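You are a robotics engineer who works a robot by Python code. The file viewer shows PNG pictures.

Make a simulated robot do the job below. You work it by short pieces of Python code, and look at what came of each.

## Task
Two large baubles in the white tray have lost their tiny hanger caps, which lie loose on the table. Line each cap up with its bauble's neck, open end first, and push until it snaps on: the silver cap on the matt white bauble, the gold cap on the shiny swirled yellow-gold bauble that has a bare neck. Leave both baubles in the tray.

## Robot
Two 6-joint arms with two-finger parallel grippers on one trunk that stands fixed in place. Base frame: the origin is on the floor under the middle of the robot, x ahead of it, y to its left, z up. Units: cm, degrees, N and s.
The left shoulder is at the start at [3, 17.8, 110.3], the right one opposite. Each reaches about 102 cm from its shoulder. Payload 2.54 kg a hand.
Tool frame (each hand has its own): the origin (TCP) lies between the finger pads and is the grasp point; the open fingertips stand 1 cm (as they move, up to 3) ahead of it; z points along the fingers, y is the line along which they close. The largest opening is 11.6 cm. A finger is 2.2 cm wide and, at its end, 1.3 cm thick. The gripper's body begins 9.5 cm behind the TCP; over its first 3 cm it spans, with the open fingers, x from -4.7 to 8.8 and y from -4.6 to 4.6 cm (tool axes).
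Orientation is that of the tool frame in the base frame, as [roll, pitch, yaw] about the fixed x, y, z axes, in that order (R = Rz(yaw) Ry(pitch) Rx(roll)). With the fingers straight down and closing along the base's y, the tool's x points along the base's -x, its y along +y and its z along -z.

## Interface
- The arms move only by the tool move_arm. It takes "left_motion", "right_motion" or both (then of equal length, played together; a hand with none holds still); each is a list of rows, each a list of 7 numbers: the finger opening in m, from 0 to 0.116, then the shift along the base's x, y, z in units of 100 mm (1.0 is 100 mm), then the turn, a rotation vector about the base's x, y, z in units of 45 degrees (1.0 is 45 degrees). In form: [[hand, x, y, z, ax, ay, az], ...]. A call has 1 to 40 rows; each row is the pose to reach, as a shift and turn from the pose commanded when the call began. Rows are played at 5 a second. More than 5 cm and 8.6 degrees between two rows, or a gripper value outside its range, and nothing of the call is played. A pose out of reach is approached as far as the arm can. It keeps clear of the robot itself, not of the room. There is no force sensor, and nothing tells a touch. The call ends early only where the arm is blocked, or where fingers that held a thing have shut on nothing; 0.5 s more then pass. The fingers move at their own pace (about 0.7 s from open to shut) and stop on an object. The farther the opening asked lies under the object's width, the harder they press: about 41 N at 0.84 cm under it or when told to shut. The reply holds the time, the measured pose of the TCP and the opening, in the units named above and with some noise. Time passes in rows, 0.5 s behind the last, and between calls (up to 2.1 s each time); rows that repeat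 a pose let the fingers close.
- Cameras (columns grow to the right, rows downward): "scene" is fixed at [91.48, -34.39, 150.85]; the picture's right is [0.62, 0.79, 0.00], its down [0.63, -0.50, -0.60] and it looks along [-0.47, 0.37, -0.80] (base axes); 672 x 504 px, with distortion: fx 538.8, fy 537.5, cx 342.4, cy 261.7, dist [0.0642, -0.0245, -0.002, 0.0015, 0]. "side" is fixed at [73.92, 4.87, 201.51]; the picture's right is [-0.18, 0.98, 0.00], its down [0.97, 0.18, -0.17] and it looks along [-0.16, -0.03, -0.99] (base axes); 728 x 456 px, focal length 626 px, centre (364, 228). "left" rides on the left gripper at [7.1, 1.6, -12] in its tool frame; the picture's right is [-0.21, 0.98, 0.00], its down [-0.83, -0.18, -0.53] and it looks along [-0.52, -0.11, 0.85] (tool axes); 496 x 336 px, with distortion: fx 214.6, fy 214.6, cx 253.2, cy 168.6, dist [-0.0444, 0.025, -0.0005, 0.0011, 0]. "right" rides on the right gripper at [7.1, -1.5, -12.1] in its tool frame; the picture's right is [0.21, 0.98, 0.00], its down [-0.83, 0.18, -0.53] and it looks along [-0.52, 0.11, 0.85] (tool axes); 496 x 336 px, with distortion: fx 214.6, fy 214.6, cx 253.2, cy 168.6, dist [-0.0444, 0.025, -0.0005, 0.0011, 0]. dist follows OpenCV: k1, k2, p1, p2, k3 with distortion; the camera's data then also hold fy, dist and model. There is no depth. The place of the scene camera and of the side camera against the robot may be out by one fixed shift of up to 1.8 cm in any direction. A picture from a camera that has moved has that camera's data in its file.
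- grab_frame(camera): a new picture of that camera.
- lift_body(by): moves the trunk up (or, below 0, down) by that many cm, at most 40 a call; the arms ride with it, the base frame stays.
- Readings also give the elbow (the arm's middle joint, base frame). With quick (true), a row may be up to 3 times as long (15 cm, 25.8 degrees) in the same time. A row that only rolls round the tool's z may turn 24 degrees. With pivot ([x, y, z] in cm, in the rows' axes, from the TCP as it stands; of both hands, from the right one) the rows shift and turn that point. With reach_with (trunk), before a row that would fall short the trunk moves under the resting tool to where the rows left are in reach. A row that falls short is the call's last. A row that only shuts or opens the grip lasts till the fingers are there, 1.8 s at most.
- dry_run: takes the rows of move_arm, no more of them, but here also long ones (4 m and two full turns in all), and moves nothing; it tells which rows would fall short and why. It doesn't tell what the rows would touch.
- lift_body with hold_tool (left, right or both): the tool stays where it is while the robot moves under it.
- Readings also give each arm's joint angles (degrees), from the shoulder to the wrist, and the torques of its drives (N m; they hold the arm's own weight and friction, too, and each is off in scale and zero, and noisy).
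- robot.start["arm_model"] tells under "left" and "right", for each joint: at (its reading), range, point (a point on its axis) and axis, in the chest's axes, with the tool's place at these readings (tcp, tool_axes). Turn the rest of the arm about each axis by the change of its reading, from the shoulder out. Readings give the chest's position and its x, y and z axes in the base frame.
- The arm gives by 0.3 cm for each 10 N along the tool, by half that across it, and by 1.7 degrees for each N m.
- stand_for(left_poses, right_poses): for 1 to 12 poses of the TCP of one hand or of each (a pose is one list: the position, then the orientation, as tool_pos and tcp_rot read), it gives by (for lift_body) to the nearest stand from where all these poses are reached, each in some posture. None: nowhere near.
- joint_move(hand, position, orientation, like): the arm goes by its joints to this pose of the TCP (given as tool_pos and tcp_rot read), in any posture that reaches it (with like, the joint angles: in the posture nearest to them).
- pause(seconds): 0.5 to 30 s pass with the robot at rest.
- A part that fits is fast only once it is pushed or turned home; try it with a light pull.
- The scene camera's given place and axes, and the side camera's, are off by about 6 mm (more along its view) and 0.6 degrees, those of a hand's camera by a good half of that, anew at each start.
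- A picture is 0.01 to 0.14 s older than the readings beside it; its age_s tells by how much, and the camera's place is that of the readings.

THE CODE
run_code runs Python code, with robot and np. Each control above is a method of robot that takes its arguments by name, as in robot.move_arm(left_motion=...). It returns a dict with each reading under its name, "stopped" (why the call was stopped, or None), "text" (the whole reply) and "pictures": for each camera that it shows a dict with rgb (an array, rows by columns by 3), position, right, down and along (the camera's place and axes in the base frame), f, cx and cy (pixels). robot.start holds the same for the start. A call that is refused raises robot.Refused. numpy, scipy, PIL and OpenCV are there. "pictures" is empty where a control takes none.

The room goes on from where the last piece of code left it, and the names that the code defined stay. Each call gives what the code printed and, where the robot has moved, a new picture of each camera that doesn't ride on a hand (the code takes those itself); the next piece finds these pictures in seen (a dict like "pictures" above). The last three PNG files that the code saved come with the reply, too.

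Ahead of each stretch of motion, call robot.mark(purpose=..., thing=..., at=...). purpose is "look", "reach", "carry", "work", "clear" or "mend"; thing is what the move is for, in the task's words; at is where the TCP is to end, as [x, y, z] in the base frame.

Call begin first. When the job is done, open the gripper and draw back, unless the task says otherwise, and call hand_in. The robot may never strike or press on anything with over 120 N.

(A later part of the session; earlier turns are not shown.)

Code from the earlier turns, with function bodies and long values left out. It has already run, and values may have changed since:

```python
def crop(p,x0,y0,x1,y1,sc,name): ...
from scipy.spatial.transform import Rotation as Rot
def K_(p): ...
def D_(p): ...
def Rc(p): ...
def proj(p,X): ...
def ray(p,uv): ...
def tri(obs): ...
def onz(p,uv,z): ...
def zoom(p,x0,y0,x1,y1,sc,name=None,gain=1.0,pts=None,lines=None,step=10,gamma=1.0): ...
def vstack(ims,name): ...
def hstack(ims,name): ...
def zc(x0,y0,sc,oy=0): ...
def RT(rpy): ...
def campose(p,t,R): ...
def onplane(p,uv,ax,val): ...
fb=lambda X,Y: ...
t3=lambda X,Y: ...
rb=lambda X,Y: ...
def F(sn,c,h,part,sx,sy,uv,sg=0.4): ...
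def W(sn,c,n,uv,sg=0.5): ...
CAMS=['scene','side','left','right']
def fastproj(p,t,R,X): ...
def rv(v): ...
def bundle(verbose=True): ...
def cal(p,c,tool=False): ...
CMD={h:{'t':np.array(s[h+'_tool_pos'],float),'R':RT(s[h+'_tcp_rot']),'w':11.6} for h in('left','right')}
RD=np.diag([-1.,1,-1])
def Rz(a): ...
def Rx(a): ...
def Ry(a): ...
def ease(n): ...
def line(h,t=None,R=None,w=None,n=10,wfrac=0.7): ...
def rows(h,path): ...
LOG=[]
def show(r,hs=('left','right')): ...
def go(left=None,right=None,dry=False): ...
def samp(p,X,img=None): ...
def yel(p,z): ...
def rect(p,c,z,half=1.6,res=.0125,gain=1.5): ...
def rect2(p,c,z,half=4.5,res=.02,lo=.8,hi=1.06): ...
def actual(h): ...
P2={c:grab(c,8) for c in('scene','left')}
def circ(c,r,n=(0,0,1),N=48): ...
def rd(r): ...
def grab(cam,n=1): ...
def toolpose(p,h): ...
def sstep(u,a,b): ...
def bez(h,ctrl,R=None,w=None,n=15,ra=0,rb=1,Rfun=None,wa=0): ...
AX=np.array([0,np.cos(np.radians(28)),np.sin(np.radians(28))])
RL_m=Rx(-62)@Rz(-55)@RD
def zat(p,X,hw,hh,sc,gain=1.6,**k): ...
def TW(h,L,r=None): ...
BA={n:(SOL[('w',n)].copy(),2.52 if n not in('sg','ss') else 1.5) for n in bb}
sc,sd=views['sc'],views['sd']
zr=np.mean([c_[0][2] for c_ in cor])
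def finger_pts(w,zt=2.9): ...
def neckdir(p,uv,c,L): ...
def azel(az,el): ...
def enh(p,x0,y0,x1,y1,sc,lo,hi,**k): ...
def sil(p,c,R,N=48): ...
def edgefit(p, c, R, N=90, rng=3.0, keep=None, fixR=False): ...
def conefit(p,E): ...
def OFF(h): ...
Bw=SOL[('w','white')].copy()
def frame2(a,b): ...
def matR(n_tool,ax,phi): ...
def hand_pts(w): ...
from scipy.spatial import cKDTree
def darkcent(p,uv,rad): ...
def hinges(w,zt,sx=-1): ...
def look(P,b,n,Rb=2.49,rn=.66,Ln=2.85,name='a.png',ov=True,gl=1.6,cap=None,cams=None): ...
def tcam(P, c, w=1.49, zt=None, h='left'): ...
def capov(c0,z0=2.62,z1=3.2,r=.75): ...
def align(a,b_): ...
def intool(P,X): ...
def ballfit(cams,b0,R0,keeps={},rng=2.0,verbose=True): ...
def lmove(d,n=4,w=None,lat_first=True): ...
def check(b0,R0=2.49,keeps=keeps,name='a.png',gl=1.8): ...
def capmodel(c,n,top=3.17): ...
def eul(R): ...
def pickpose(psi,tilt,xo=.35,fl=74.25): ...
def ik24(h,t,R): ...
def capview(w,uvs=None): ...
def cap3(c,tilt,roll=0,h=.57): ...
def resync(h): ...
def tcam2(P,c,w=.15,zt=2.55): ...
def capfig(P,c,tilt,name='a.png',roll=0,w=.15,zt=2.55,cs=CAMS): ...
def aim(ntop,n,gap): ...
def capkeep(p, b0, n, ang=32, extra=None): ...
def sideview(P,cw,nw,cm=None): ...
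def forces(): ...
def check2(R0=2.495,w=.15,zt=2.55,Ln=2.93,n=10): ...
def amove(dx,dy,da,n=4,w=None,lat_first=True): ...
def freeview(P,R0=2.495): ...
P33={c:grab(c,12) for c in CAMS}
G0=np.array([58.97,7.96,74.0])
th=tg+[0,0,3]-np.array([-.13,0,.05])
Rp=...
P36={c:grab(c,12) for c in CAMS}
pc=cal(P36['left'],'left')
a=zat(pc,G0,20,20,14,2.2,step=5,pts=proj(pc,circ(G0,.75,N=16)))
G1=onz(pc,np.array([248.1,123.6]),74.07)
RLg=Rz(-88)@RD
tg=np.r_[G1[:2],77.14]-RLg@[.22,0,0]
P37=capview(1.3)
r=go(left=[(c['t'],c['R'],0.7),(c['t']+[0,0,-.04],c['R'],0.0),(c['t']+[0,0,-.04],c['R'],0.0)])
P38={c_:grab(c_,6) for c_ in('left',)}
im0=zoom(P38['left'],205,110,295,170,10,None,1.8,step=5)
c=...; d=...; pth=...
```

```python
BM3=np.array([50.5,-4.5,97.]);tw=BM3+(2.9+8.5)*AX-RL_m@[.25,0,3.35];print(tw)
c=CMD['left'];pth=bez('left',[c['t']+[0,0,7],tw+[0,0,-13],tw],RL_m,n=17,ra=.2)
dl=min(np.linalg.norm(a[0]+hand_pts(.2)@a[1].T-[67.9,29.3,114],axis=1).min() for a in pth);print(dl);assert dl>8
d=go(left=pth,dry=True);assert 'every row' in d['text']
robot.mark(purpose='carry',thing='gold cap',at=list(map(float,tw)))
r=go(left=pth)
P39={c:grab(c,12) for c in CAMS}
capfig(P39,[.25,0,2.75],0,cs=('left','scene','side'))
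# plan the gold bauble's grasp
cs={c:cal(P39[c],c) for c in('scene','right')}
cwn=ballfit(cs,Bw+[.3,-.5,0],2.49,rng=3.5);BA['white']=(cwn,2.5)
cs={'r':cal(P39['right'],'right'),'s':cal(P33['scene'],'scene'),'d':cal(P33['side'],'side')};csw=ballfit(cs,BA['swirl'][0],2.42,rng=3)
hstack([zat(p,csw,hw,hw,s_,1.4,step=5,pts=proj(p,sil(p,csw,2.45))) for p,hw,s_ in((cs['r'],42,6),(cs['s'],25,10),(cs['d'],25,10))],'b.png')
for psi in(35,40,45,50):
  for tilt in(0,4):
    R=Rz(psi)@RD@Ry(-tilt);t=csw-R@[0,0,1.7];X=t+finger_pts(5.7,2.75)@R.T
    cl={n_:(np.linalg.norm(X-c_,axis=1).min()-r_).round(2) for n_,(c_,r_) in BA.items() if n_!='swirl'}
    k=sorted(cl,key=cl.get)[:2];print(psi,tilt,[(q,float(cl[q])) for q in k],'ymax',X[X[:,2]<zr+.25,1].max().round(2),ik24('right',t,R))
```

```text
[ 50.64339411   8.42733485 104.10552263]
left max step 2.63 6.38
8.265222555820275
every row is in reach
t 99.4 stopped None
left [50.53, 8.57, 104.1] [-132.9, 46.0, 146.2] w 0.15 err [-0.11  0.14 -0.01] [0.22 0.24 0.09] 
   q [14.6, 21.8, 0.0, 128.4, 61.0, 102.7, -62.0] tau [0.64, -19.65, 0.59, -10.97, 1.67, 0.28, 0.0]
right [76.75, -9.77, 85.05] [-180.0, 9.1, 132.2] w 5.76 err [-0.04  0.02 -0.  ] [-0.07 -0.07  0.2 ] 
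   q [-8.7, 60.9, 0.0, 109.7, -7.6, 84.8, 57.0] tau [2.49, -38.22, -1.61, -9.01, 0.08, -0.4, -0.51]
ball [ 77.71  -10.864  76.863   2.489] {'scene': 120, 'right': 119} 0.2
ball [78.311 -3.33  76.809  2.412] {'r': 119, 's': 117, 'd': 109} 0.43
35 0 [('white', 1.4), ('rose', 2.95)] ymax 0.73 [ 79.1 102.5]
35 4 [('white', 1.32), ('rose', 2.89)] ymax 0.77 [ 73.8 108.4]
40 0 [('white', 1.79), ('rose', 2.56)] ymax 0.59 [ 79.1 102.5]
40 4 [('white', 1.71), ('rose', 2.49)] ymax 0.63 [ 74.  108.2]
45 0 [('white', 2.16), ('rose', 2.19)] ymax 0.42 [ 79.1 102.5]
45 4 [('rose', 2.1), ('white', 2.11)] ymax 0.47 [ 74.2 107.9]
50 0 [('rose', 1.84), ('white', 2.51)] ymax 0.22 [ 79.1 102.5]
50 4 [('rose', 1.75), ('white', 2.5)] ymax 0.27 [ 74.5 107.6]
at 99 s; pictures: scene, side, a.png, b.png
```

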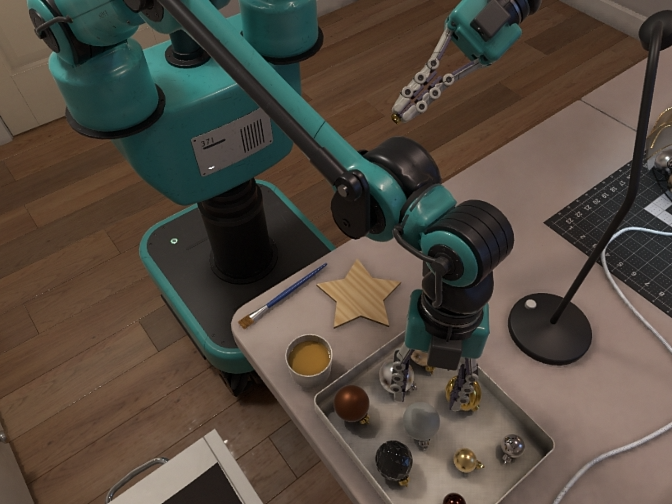

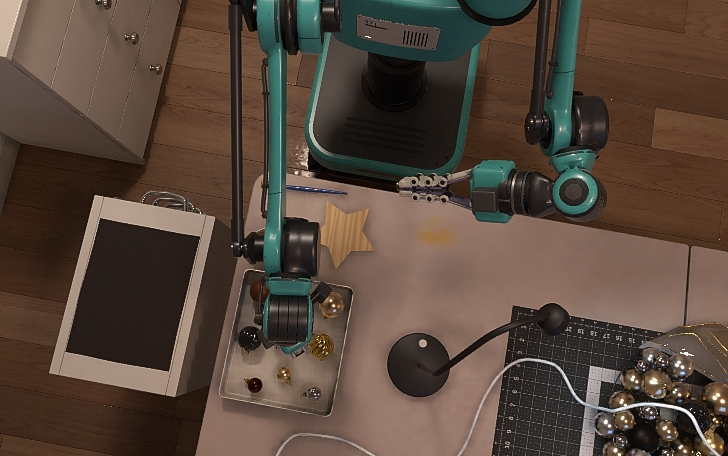

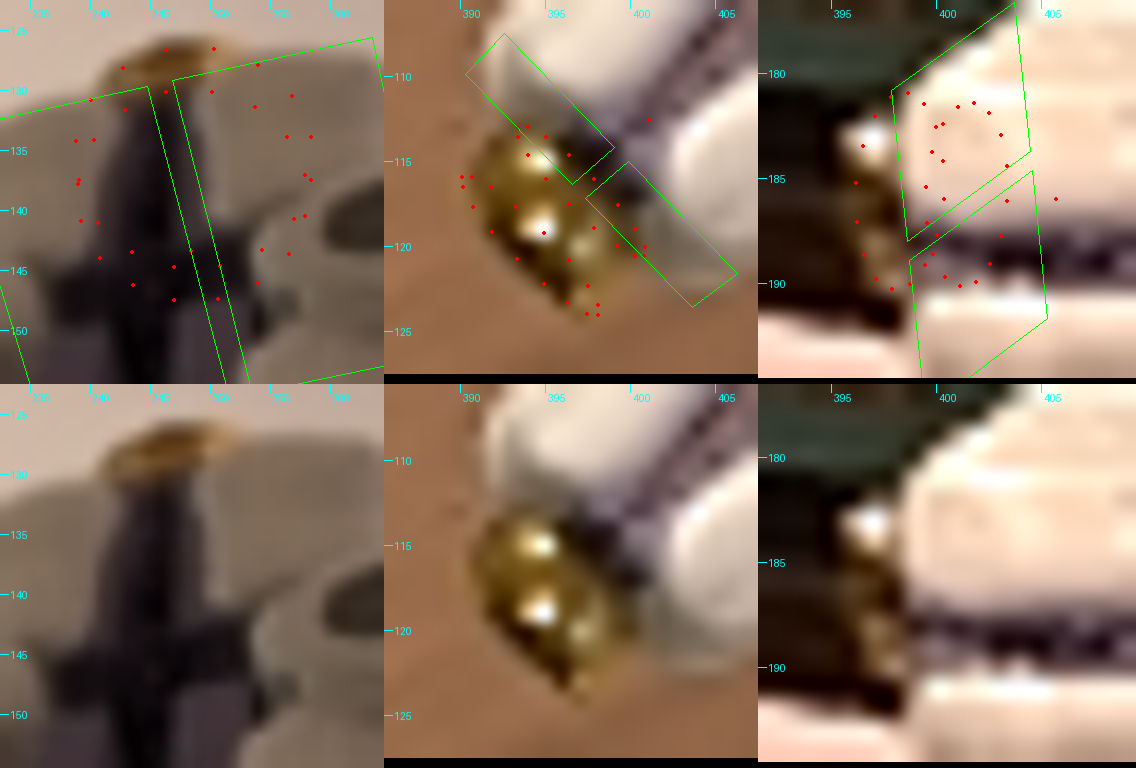

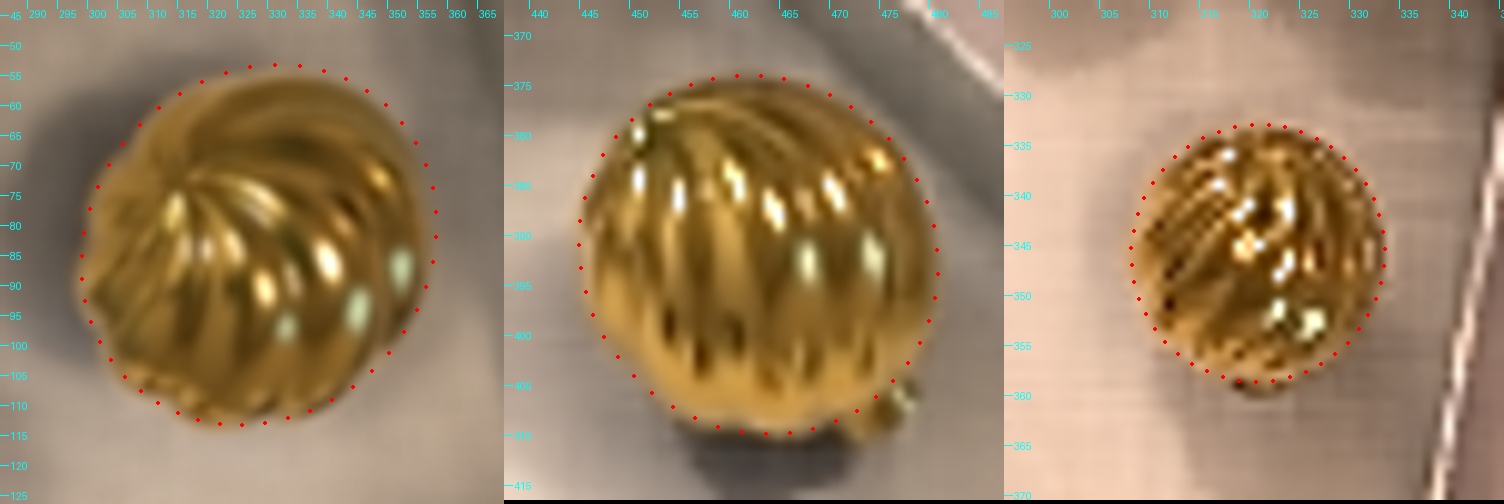

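```python
RR_g2=Rz(42)@RD;tg2=csw+[0,0,1.62]
c=CMD['right'];pth=bez('right',[tg2+[0,0,7.5],tg2+[0,0,4.5]],RR_g2,None,n=15,rb=.92)
print(min(np.linalg.norm(t+finger_pts(5.8)@R.T-c_,axis=1).min()-r_ for n_,(c_,r_) in BA.items() for t,R,w in pth))
d=go(right=pth+[(tg2,RR_g2,5.8)],dry=True);assert 'every row' in d['text']
robot.mark(purpose='reach',thing='swirled yellow-gold bauble',at=list(map(float,tg2)))
r=go(right=pth)
P40={c:grab(c,10) for c in CAMS}
pc=cal(P40['right'],'right');ps=cal(P40['scene'],'scene')
uv,al,e=conefit(pc,edgefit(pc,csw,2.42,rng=4));print(uv,proj(pc,csw),onz(pc,uv,76.85))
fp=[proj(pc,tg2+np.array([[x,sy*y,2.75] for x,y in((-1.1,2.9),(1.1,2.9),(1.1,4.2),(-1.1,4.2),(-1.1,2.9))])@RR_g2.T) for sy in(-1,1)]
vstack([zat(pc,csw,90,60,6,1.5,pts=proj(pc,sil(pc,csw,2.45)),lines=fp),zat(ps,csw+[0,0,2],60,35,9,1.5)],'a.png')
```

```text
right max step 0.93 8.18
1.845794359880753
every row is in reach
t 102.7 stopped None
left [50.57, 8.55, 104.14] [-132.9, 46.0, 146.2] w 0.15 err [-0.07  0.12  0.03] [0.22 0.24 0.09] 
   q [14.5, 21.8, 0.0, 128.3, 61.0, 102.7, -62.0] tau [-0.09, -18.84, 0.64, -11.16, 1.65, 0.26, -0.01]
right [78.41, -3.17, 82.94] [179.8, 0.0, -137.9] w 5.76 err [0.1  0.16 0.01] [0.15 0.13 0.1 ] 
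   q [-10.9, 74.9, 0.0, 98.3, 0.1, 89.9, -31.2] tau [2.68, -40.17, -1.76, -9.0, 0.32, -0.15, -0.53]
[253.51721291 128.6873258 ] [[253.74918059 127.78848706]] [78.36886771 -3.28560869 76.85      ]
at 103 s; pictures: scene, side, a.png
```

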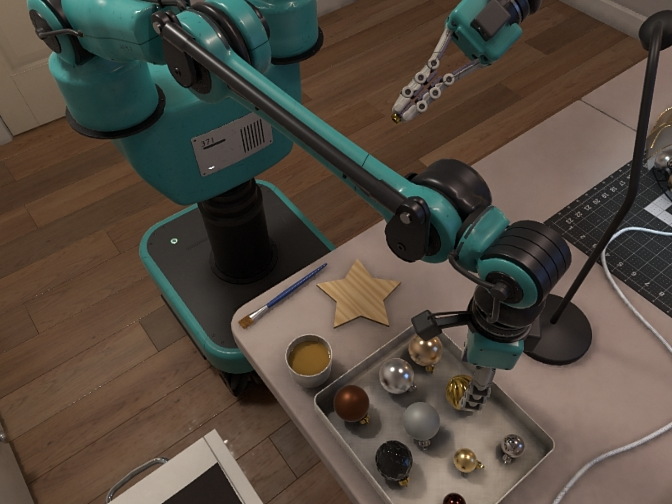

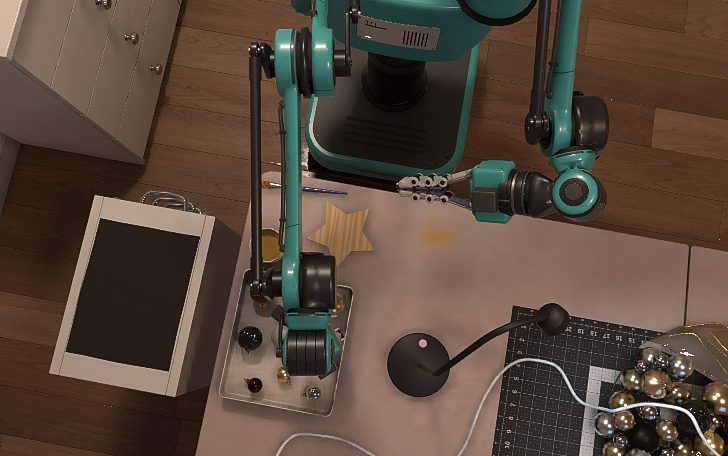

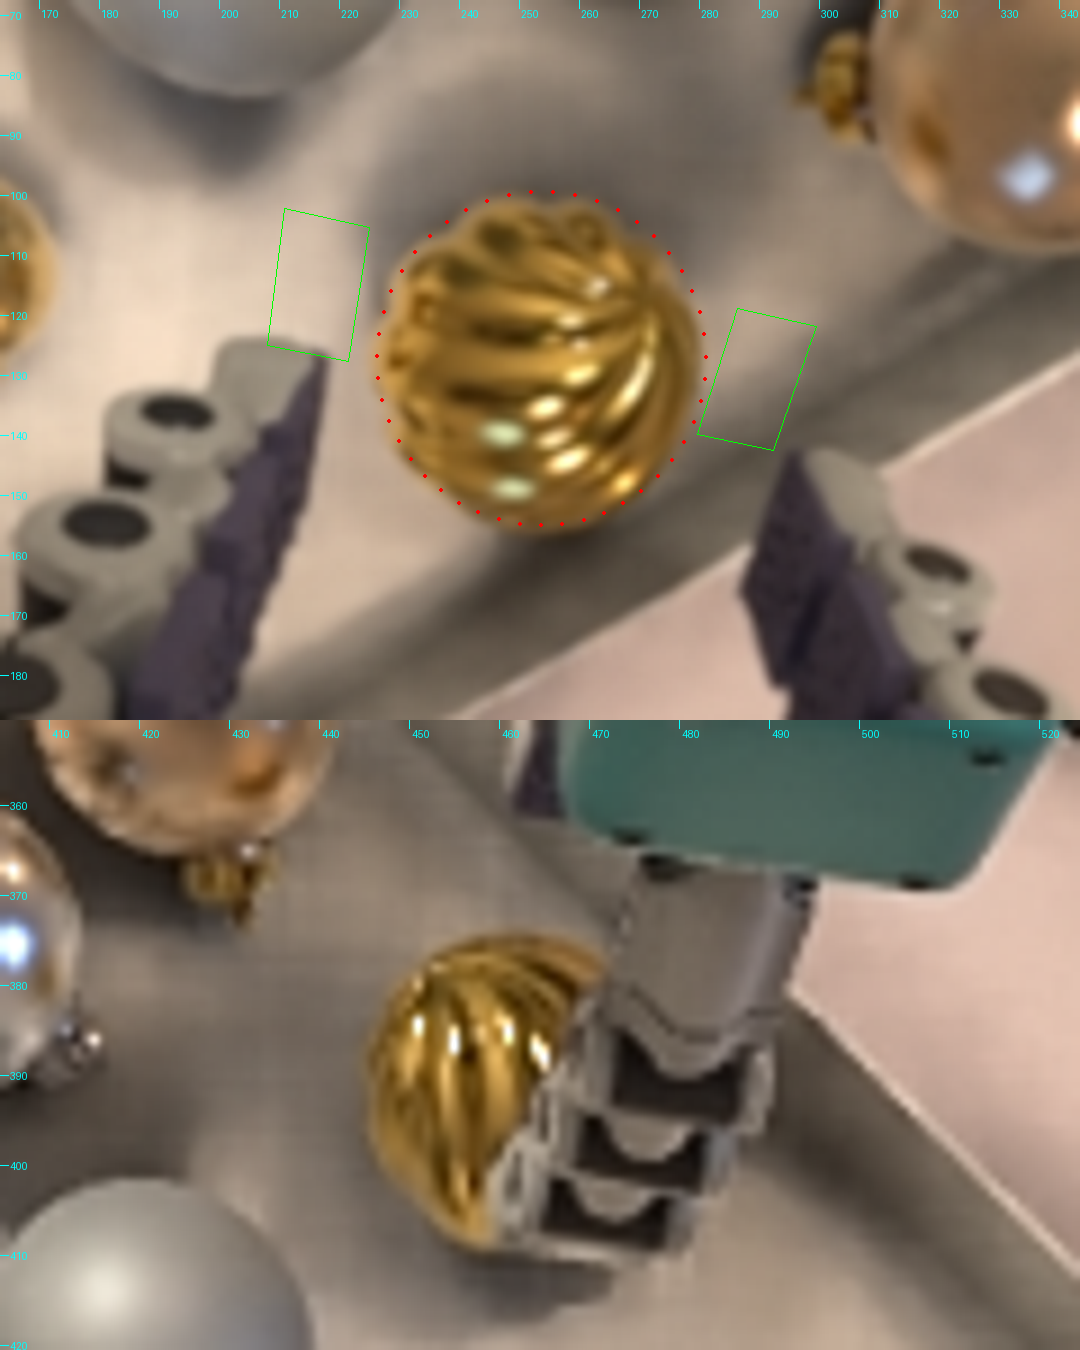

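```python
tg2=np.array([78.35,-3.32,78.48])
pth=line('right',tg2-OFF('right'),None,None,6);pth+=[pth[-1],(pth[-1][0],pth[-1][1],4.4)]
r=go(right=pth)
P41={c:grab(c,10) for c in CAMS}
pc=cal(P41['right'],'right');ps=cal(P41['scene'],'scene')
vstack([zat(pc,csw,90,60,6,1.5,pts=proj(pc,sil(pc,csw,2.45))),zat(ps,csw+[0,0,0],60,35,9,1.5)],'a.png')
```

```text
t 104.8 stopped None
left [50.57, 8.55, 104.14] [-132.9, 46.0, 146.2] w 0.15 err [-0.07  0.12  0.03] [0.22 0.24 0.09] 
   q [14.5, 21.8, 0.0, 128.3, 61.0, 102.7, -62.0] tau [-0.31, -18.97, 0.73, -11.58, 1.69, 0.24, -0.04]
right [78.37, -3.35, 78.49] [179.9, -0.1, -138.0] w 4.94 err [0.12 0.13 0.02] [ 0.01  0.14 -0.  ] 
   q [-10.9, 78.3, 0.0, 102.6, 0.1, 90.0, -31.2] tau [2.26, -41.44, -1.62, -9.33, 0.26, -0.11, -0.5]
at 105 s; pictures: scene, side, a.png
```

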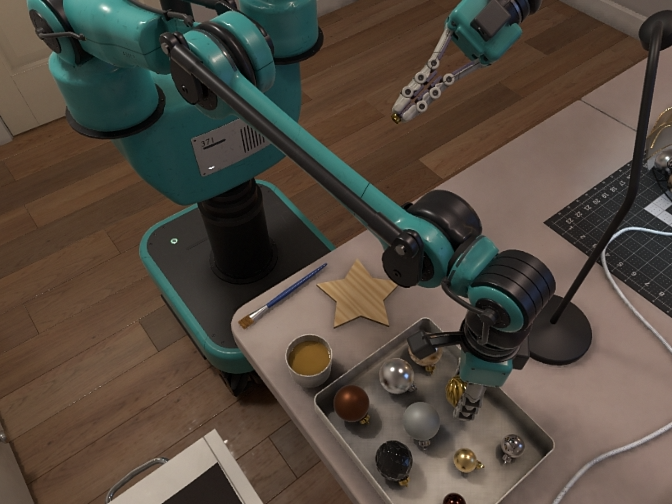

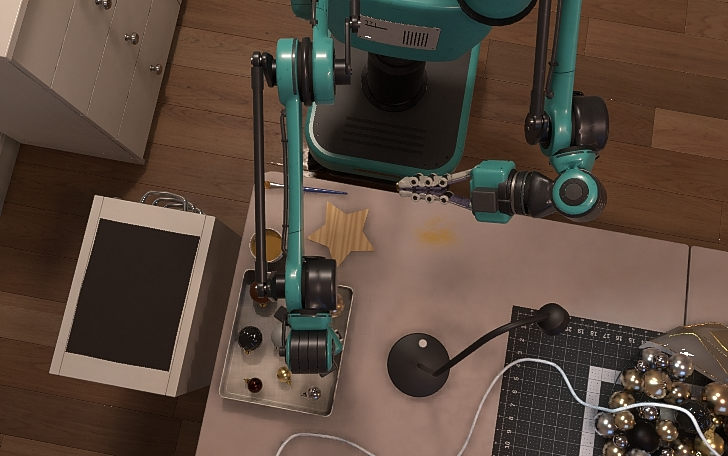

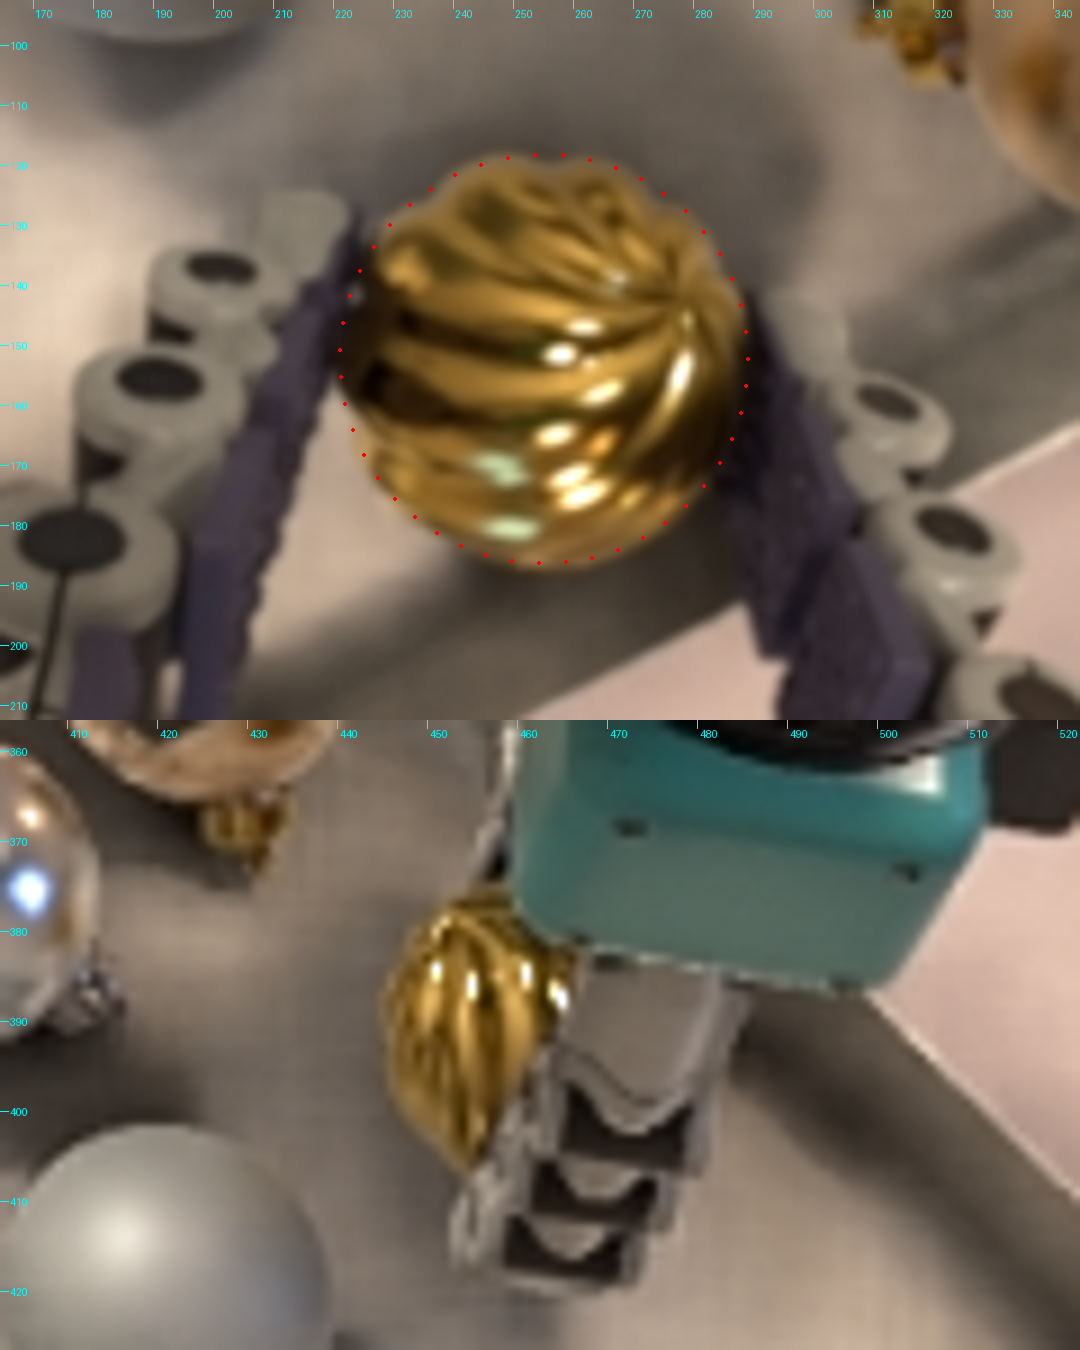

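```python
p=cal(P41['right'],'right',True);b_tool=np.array([0.03,0.01,1.62])
print(proj(p,b_tool),conefit(p,edgefit(p,b_tool,2.42,rng=4)))
n1=-neckdir(p,(278.3,142.7),b_tool,2.47)[1];n2=rd(LOG[-1])['right'][1].T@neckdir(cal(P33['scene'],'scene'),(475,408.3),csw,2.93)[0];print(n1,n2)
n_tool=(n1+n2)/np.linalg.norm(n1+n2);RR=rd(LOG[-1])['right'][1]
for phi in(-20,0,20,40):
    R=matR(n_tool,AX,phi);t=BM3-R@b_tool
    q=campose(p,t+R@p['position'],R@Rc(p))
    print(phi,R[:,2].round(2),np.degrees(Rot.from_matrix(R@RR.T).magnitude()).round(0),(R.T@(sc['position']-BM3)).round(0),(R.T@(sd['position']-BM3)).round(0),np.linalg.norm(proj(q,TW('left',[.3,0,3.3]))-proj(q,BM3)))
RR_m2=matR(n_tool,AX,5);tm=BM3-RR_m2@b_tool-np.array([.09,.05,-.1])
pth=bez('right',[CMD['right']['t']+[0,0,20],tm+[7,-13,0],tm],RR_m2,n=24,ra=.2)
Lp=cKDTree(TW('left',np.r_[hand_pts(.15),[[.3,0,3.4]]]))
def armpts(t,R):
    w=t-24.5*R[:,2];u=w[:2]-[3,-17.8];u/=np.linalg.norm(u);u=np.r_[u,0];v=np.cross([0,0,1],u)
    return np.array([w-a*u+b_*v+[0,0,z] for a in np.arange(4,17,2) for b_ in(0,3,6) for z in(-6,-3,0,3,6)]+[w-a*u+2*v+[0,0,z] for a in np.arange(16,36,2) for z in range(-3,16,3)])
for t,R,w in pth[::2]:
    X=t+hand_pts(5)@R.T;print(t.round(1),'minz',X[:,2].min().round(1),'toLeft',Lp.query(X)[0].min().round(1),Lp.query(armpts(t,R))[0].min().round(1),'toBaubles',min(np.linalg.norm(X-c_,axis=1).min()-r_ for n,(c_,r_) in BA.items() if n!='swirl').round(1))
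d=go(right=pth,dry=True)
```

```text
[[254.59682195 152.93890083]] (array([255.0834925, 153.2494387]), np.float64(0.15748042727409226), np.float64(0.7380971975315505))
[-0.70299843 -0.46460865  0.53845335] [-0.68953568 -0.4982396   0.52564042]
-20 [-0.29  0.84 -0.45] 100.0 [-19. -35. -62.] [-83. -48. -46.] 67.9094824933266
0 [ 0.    0.87 -0.5 ] 99.0 [ -1. -51. -53.] [-64. -73. -44.] 67.98092421446519
20 [ 0.29  0.84 -0.45] 101.0 [ 17. -60. -38.] [-42. -92. -33.] 68.17618672237433
40 [ 0.54  0.77 -0.32] 106.0 [ 33. -63. -18.] [ -19. -104.  -14.] 68.47102942080433
right max step 2.53 6.46
[78.3 -3.5 78.7] minz 75.8 toLeft 21.7 11.4 toBaubles 1.9
[78.1 -3.6 80.9] minz 78.0 toLeft 21.3 11.3 toBaubles 2.0
[77.5 -4.  84.6] minz 81.7 toLeft 20.1 11.1 toBaubles 3.8
[75.5 -5.3 89. ] minz 86.0 toLeft 19.8 11.4 toBaubles 7.3
[72.6 -7.  92.4] minz 89.3 toLeft 19.2 13.4 toBaubles 10.4
[68.9 -8.8 94.8] minz 91.6 toLeft 16.9 17.0 toBaubles 12.6
[ 64.8 -10.3  96.4] minz 93.0 toLeft 16.1 20.4 toBaubles 14.7
[ 60.6 -11.1  97.3] minz 93.9 toLeft 17.0 23.5 toBaubles 16.9
[ 56.6 -10.9  97.8] minz 94.2 toLeft 15.8 25.8 toBaubles 19.2
[53.2 -9.4 97.9] minz 94.1 toLeft 13.8 26.8 toBaubles 21.6
[51.2 -7.4 97.9] minz 93.9 toLeft 10.7 26.8 toBaubles 22.4
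[50.4 -6.1 97.9] minz 93.7 toLeft 9.0 26.4 toBaubles 21.9
every row is in reach
at 105 s; pictures: scene, side
```

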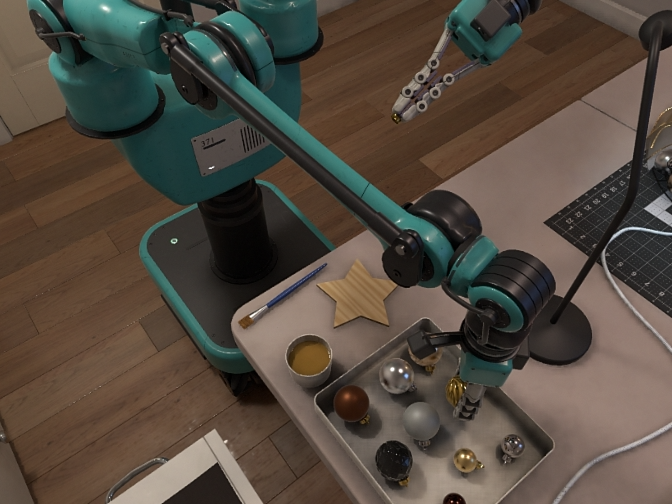

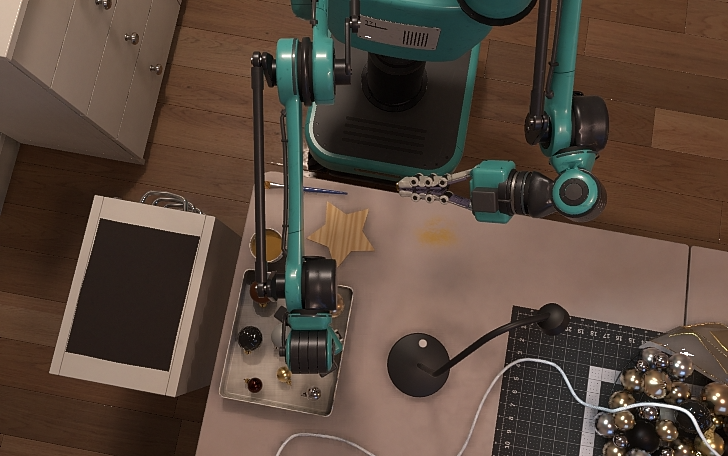

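```python
RR_m2=matR(n_tool,AX,-5);tm=BM3-RR_m2@b_tool-np.array([.09,.05,-.1])
pth=bez('right',[CMD['right']['t']+[0,0,20],tm+[7,-10,0],tm],RR_m2,n=23,ra=.2)
d=go(right=pth,dry=True);assert 'every row' in d['text']
robot.mark(purpose='carry',thing='swirled yellow-gold bauble',at=list(map(float,tm)))
r=go(right=pth)
P42={c:grab(c,12) for c in CAMS}
cams={c:tcam2(P42,c) for c in CAMS};print([cams[c]['shiftpx'] for c in('scene','side')])
bt=intool(P42,TW('right',b_tool));print(bt)
bt=ballfit({c:cams[c] for c in('left','scene','side')},bt,2.42,rng=2.5)
nt=rd(LOG[-1])['left'][1].T@rd(LOG[-1])['right'][1]@n_tool
look(P42,bt,nt,Rb=2.45,Ln=2.93,cams=cams,name='a.png')
look(P42,bt,nt,Ln=2.93,cams=cams,name='b.png',ov=False)
capfig(P42,[.28,0,2.76],0,name='c.png')
```

```text
right max step 2.57 6.72
every row is in reach
t 110.7 stopped None
left [50.58, 8.31, 104.14] [-132.9, 46.0, 146.2] w 0.15 err [-0.06 -0.12  0.03] [0.22 0.24 0.09] 
   q [14.5, 21.9, 0.0, 128.3, 61.0, 102.7, -61.9] tau [0.17, -19.35, 0.95, -11.42, 1.65, 0.28, -0.04]
right [50.57, -6.0, 97.9] [-139.4, 49.0, -36.3] w 4.94 err [ 0.05 -0.06 -0.03] [-0.22  0.05  0.15] 
   q [10.8, 29.7, 0.0, 136.6, 59.2, 103.6, -127.7] tau [2.49, -23.24, -1.95, -6.49, 1.4, 0.24, -0.52]
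[array([ 0.92668403, -0.29580195]), array([0.74828154, 0.27912955])]
[ 0.16668034 -0.02634628 14.73429475]
ball [ 0.188 -0.09  14.804  2.44 ] {'left': 119, 'scene': 102, 'side': 109} 0.66
at 111 s; pictures: scene, side, a.png, b.png, c.png
```

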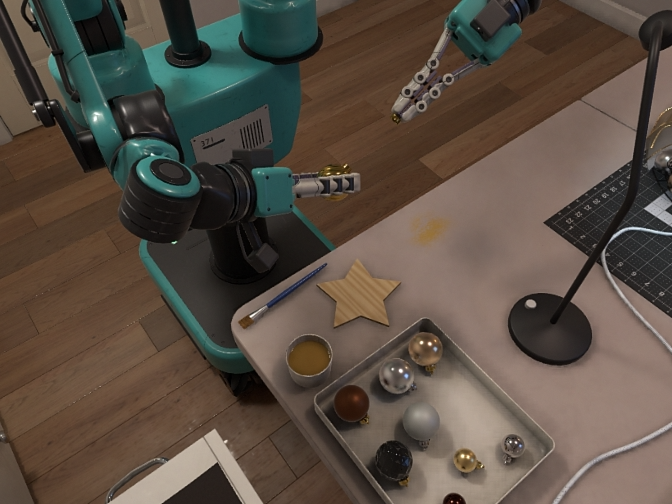

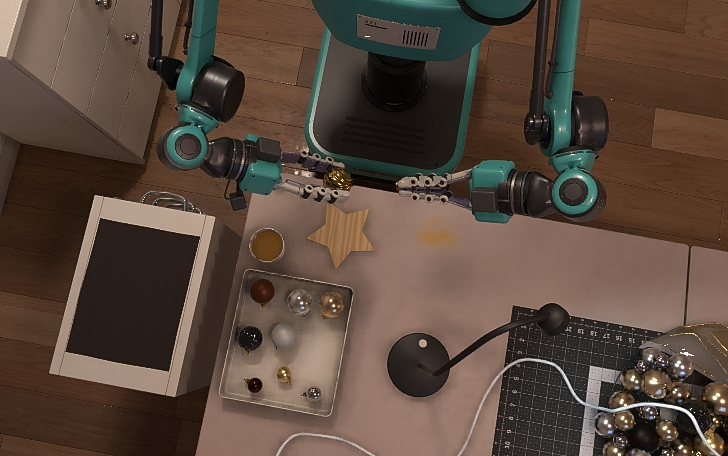

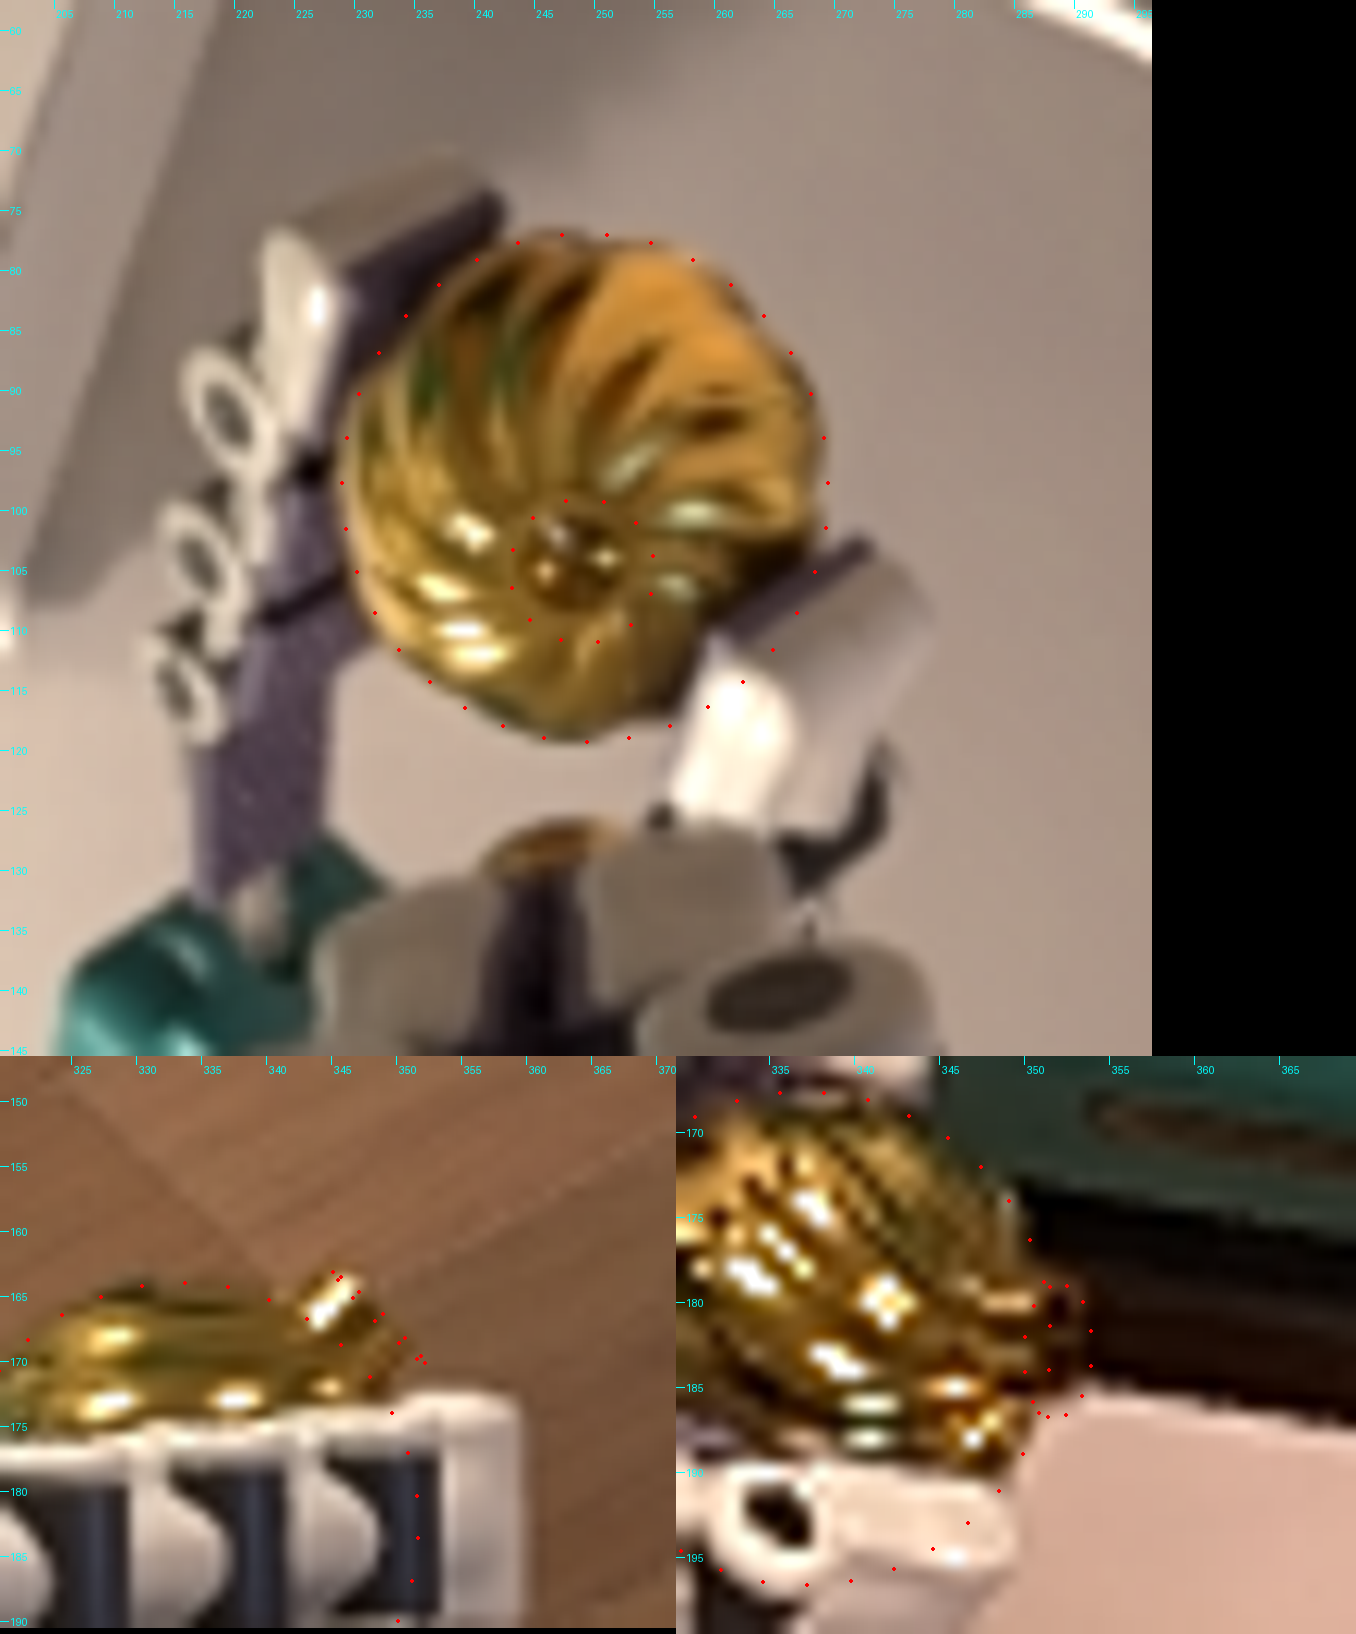

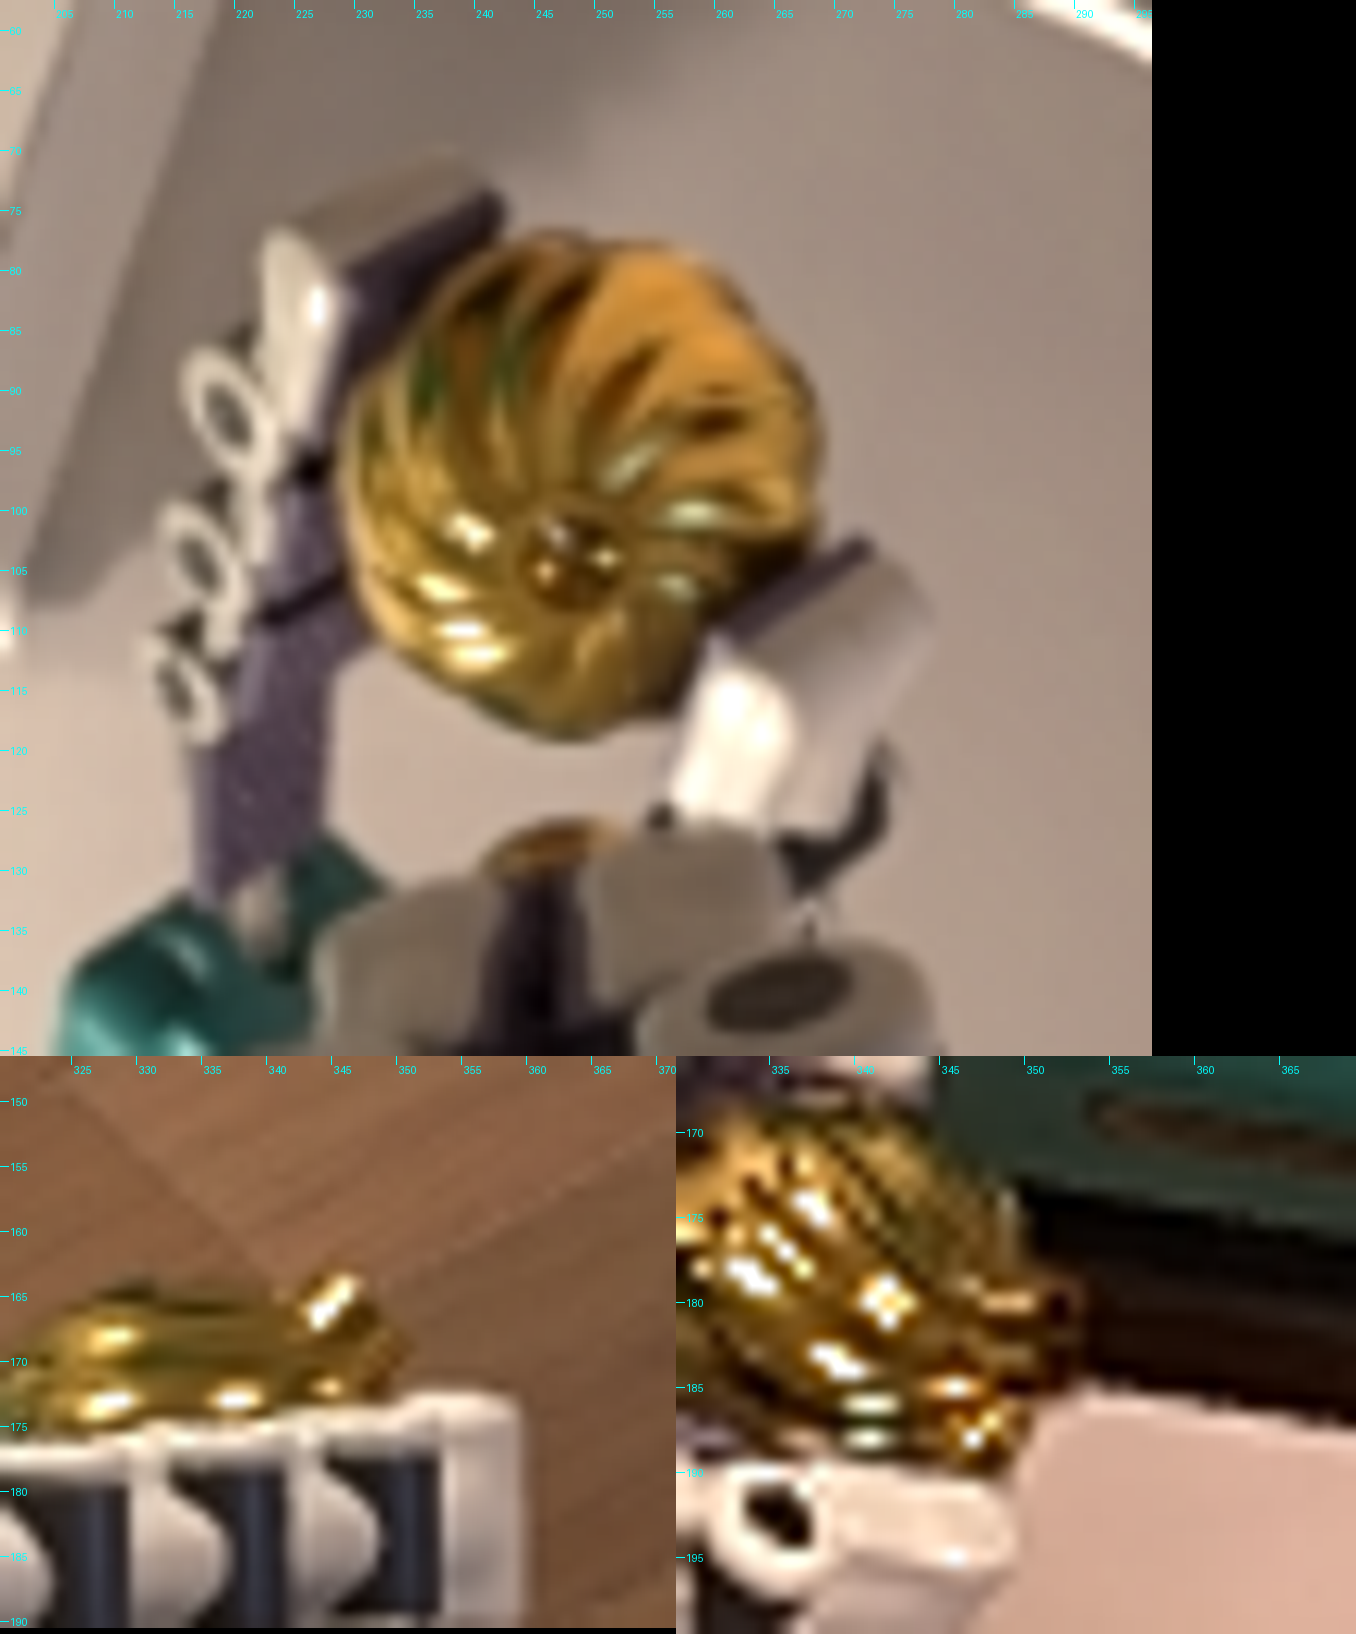

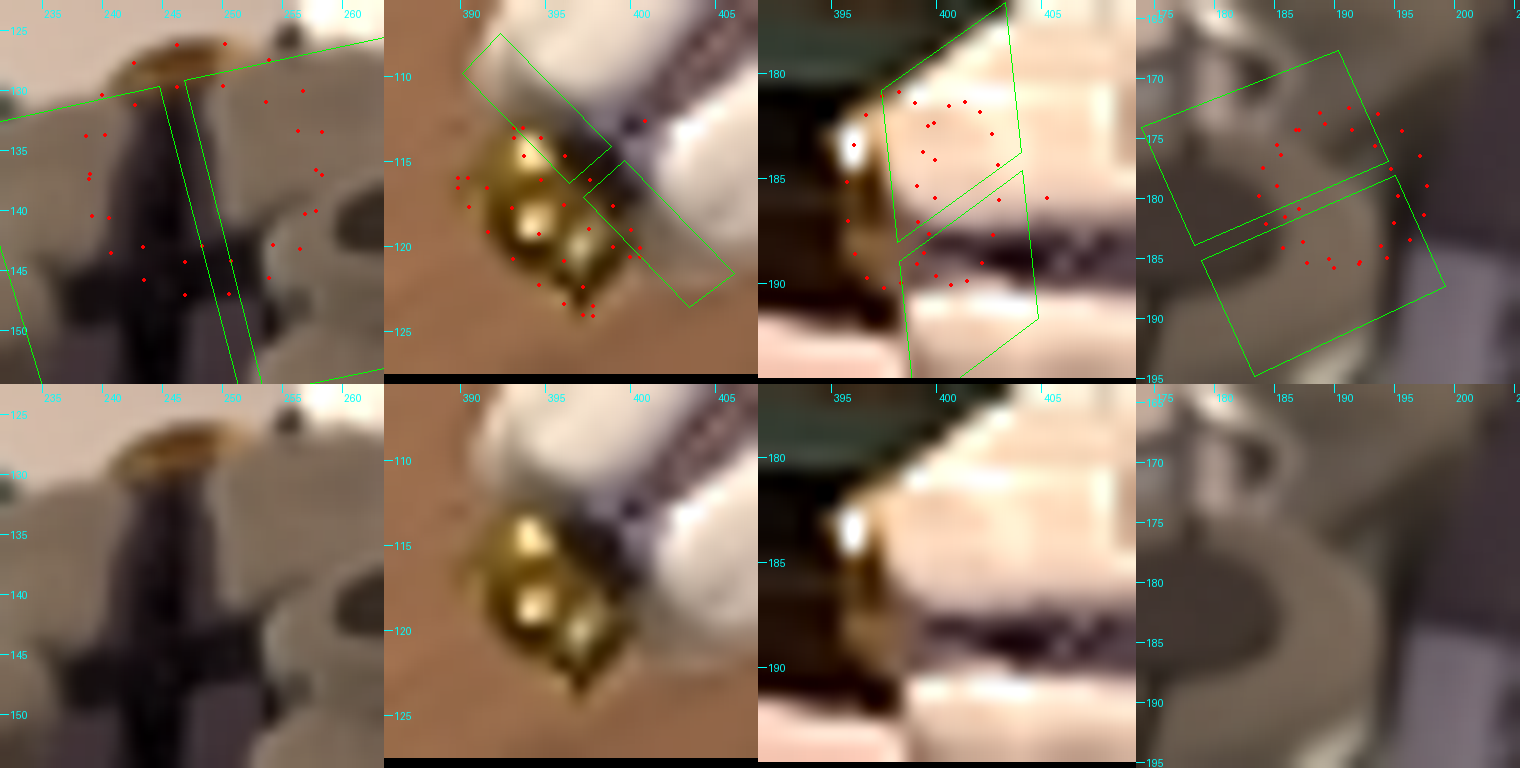

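```python
CAP=np.array([.27,.01,3.33]); capax=np.array([0,0,1.])
print(CMD); print(bt, n_tool, b_tool)
```

```text
{'left': {'t': array([ 50.64339411,   8.42733485, 104.10552263]), 'R': array([[-0.57357644,  0.81915204,  0.        ],
       [ 0.38456859,  0.26927783, -0.88294759],
       [-0.72326833, -0.50643793, -0.46947156]]), 'w': 0.0}, 'right': {'t': array([50.52214628, -5.93785402, 97.92866424]), 'R': array([[ 0.52841262, -0.84577481, -0.07379069],
       [-0.38690255, -0.31726398,  0.8658233 ],
       [-0.75570266, -0.42896215, -0.49487873]]), 'w': 4.4}}
[ 0.18835234 -0.08951223 14.80406127] [-0.69639559 -0.481513    0.53214511] [0.03 0.01 1.62]
at 111 s; pictures: none, as the robot has not moved
```

```python
Rl=rd(LOG[-1])['left'][1];Rr=rd(LOG[-1])['right'][1]
sol=neckdir(cams['left'],(248.2,104.3),bt,2.93);print(sol)
nt=sol[1];nt/=np.linalg.norm(nt)
print('old nt',Rl.T@Rr@n_tool)
for c in('left','scene','side'): print(c,proj(cams[c],bt+2.93*nt),proj(cams[c],bt+2.93*(Rl.T@Rr@n_tool)))
nW=Rl@nt;ntopW=TW('left',bt+2.93*nt)
t_,R_,t2=aim(ntopW,nW,0.9)
print(t_,t2,np.degrees(Rot.from_matrix(R_@CMD['left']['R'].T).as_rotvec()))
go(left=line('left',t_,R_,None,8),dry=True)
a=[zat(cams[c],bt+1.*nt,hw,hw,sc,1.6,step=5,pts=np.vstack([proj(cams[c],circ(bt+2.93*nt,.66,nt,13))])) for c,hw,sc in(('left',34,9),('scene',34,9),('side',30,10))]
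hstack(a,'a.png')
```

```text
[array([-0.44627021, -0.16816205,  0.87895644]), array([ 0.04619003, -0.02051723, -0.99872195])]
old nt [ 0.00772784  0.00238405 -0.9999673 ]
left [[248.2 104.3]] [[249.03460343 105.17315953]]
scene [[348.23680744 166.33912954]] [[348.66393276 166.63885072]]
side [[352.23465158 182.28937541]] [[351.96784356 182.8851933 ]]
[ 50.29353125   1.72381666 100.43844519] [ 50.23013714   1.60648181 100.47292256] [-1.48308451 -1.17602446  2.19326835]
every row is in reach
at 111 s; pictures: scene, side, a.png
```

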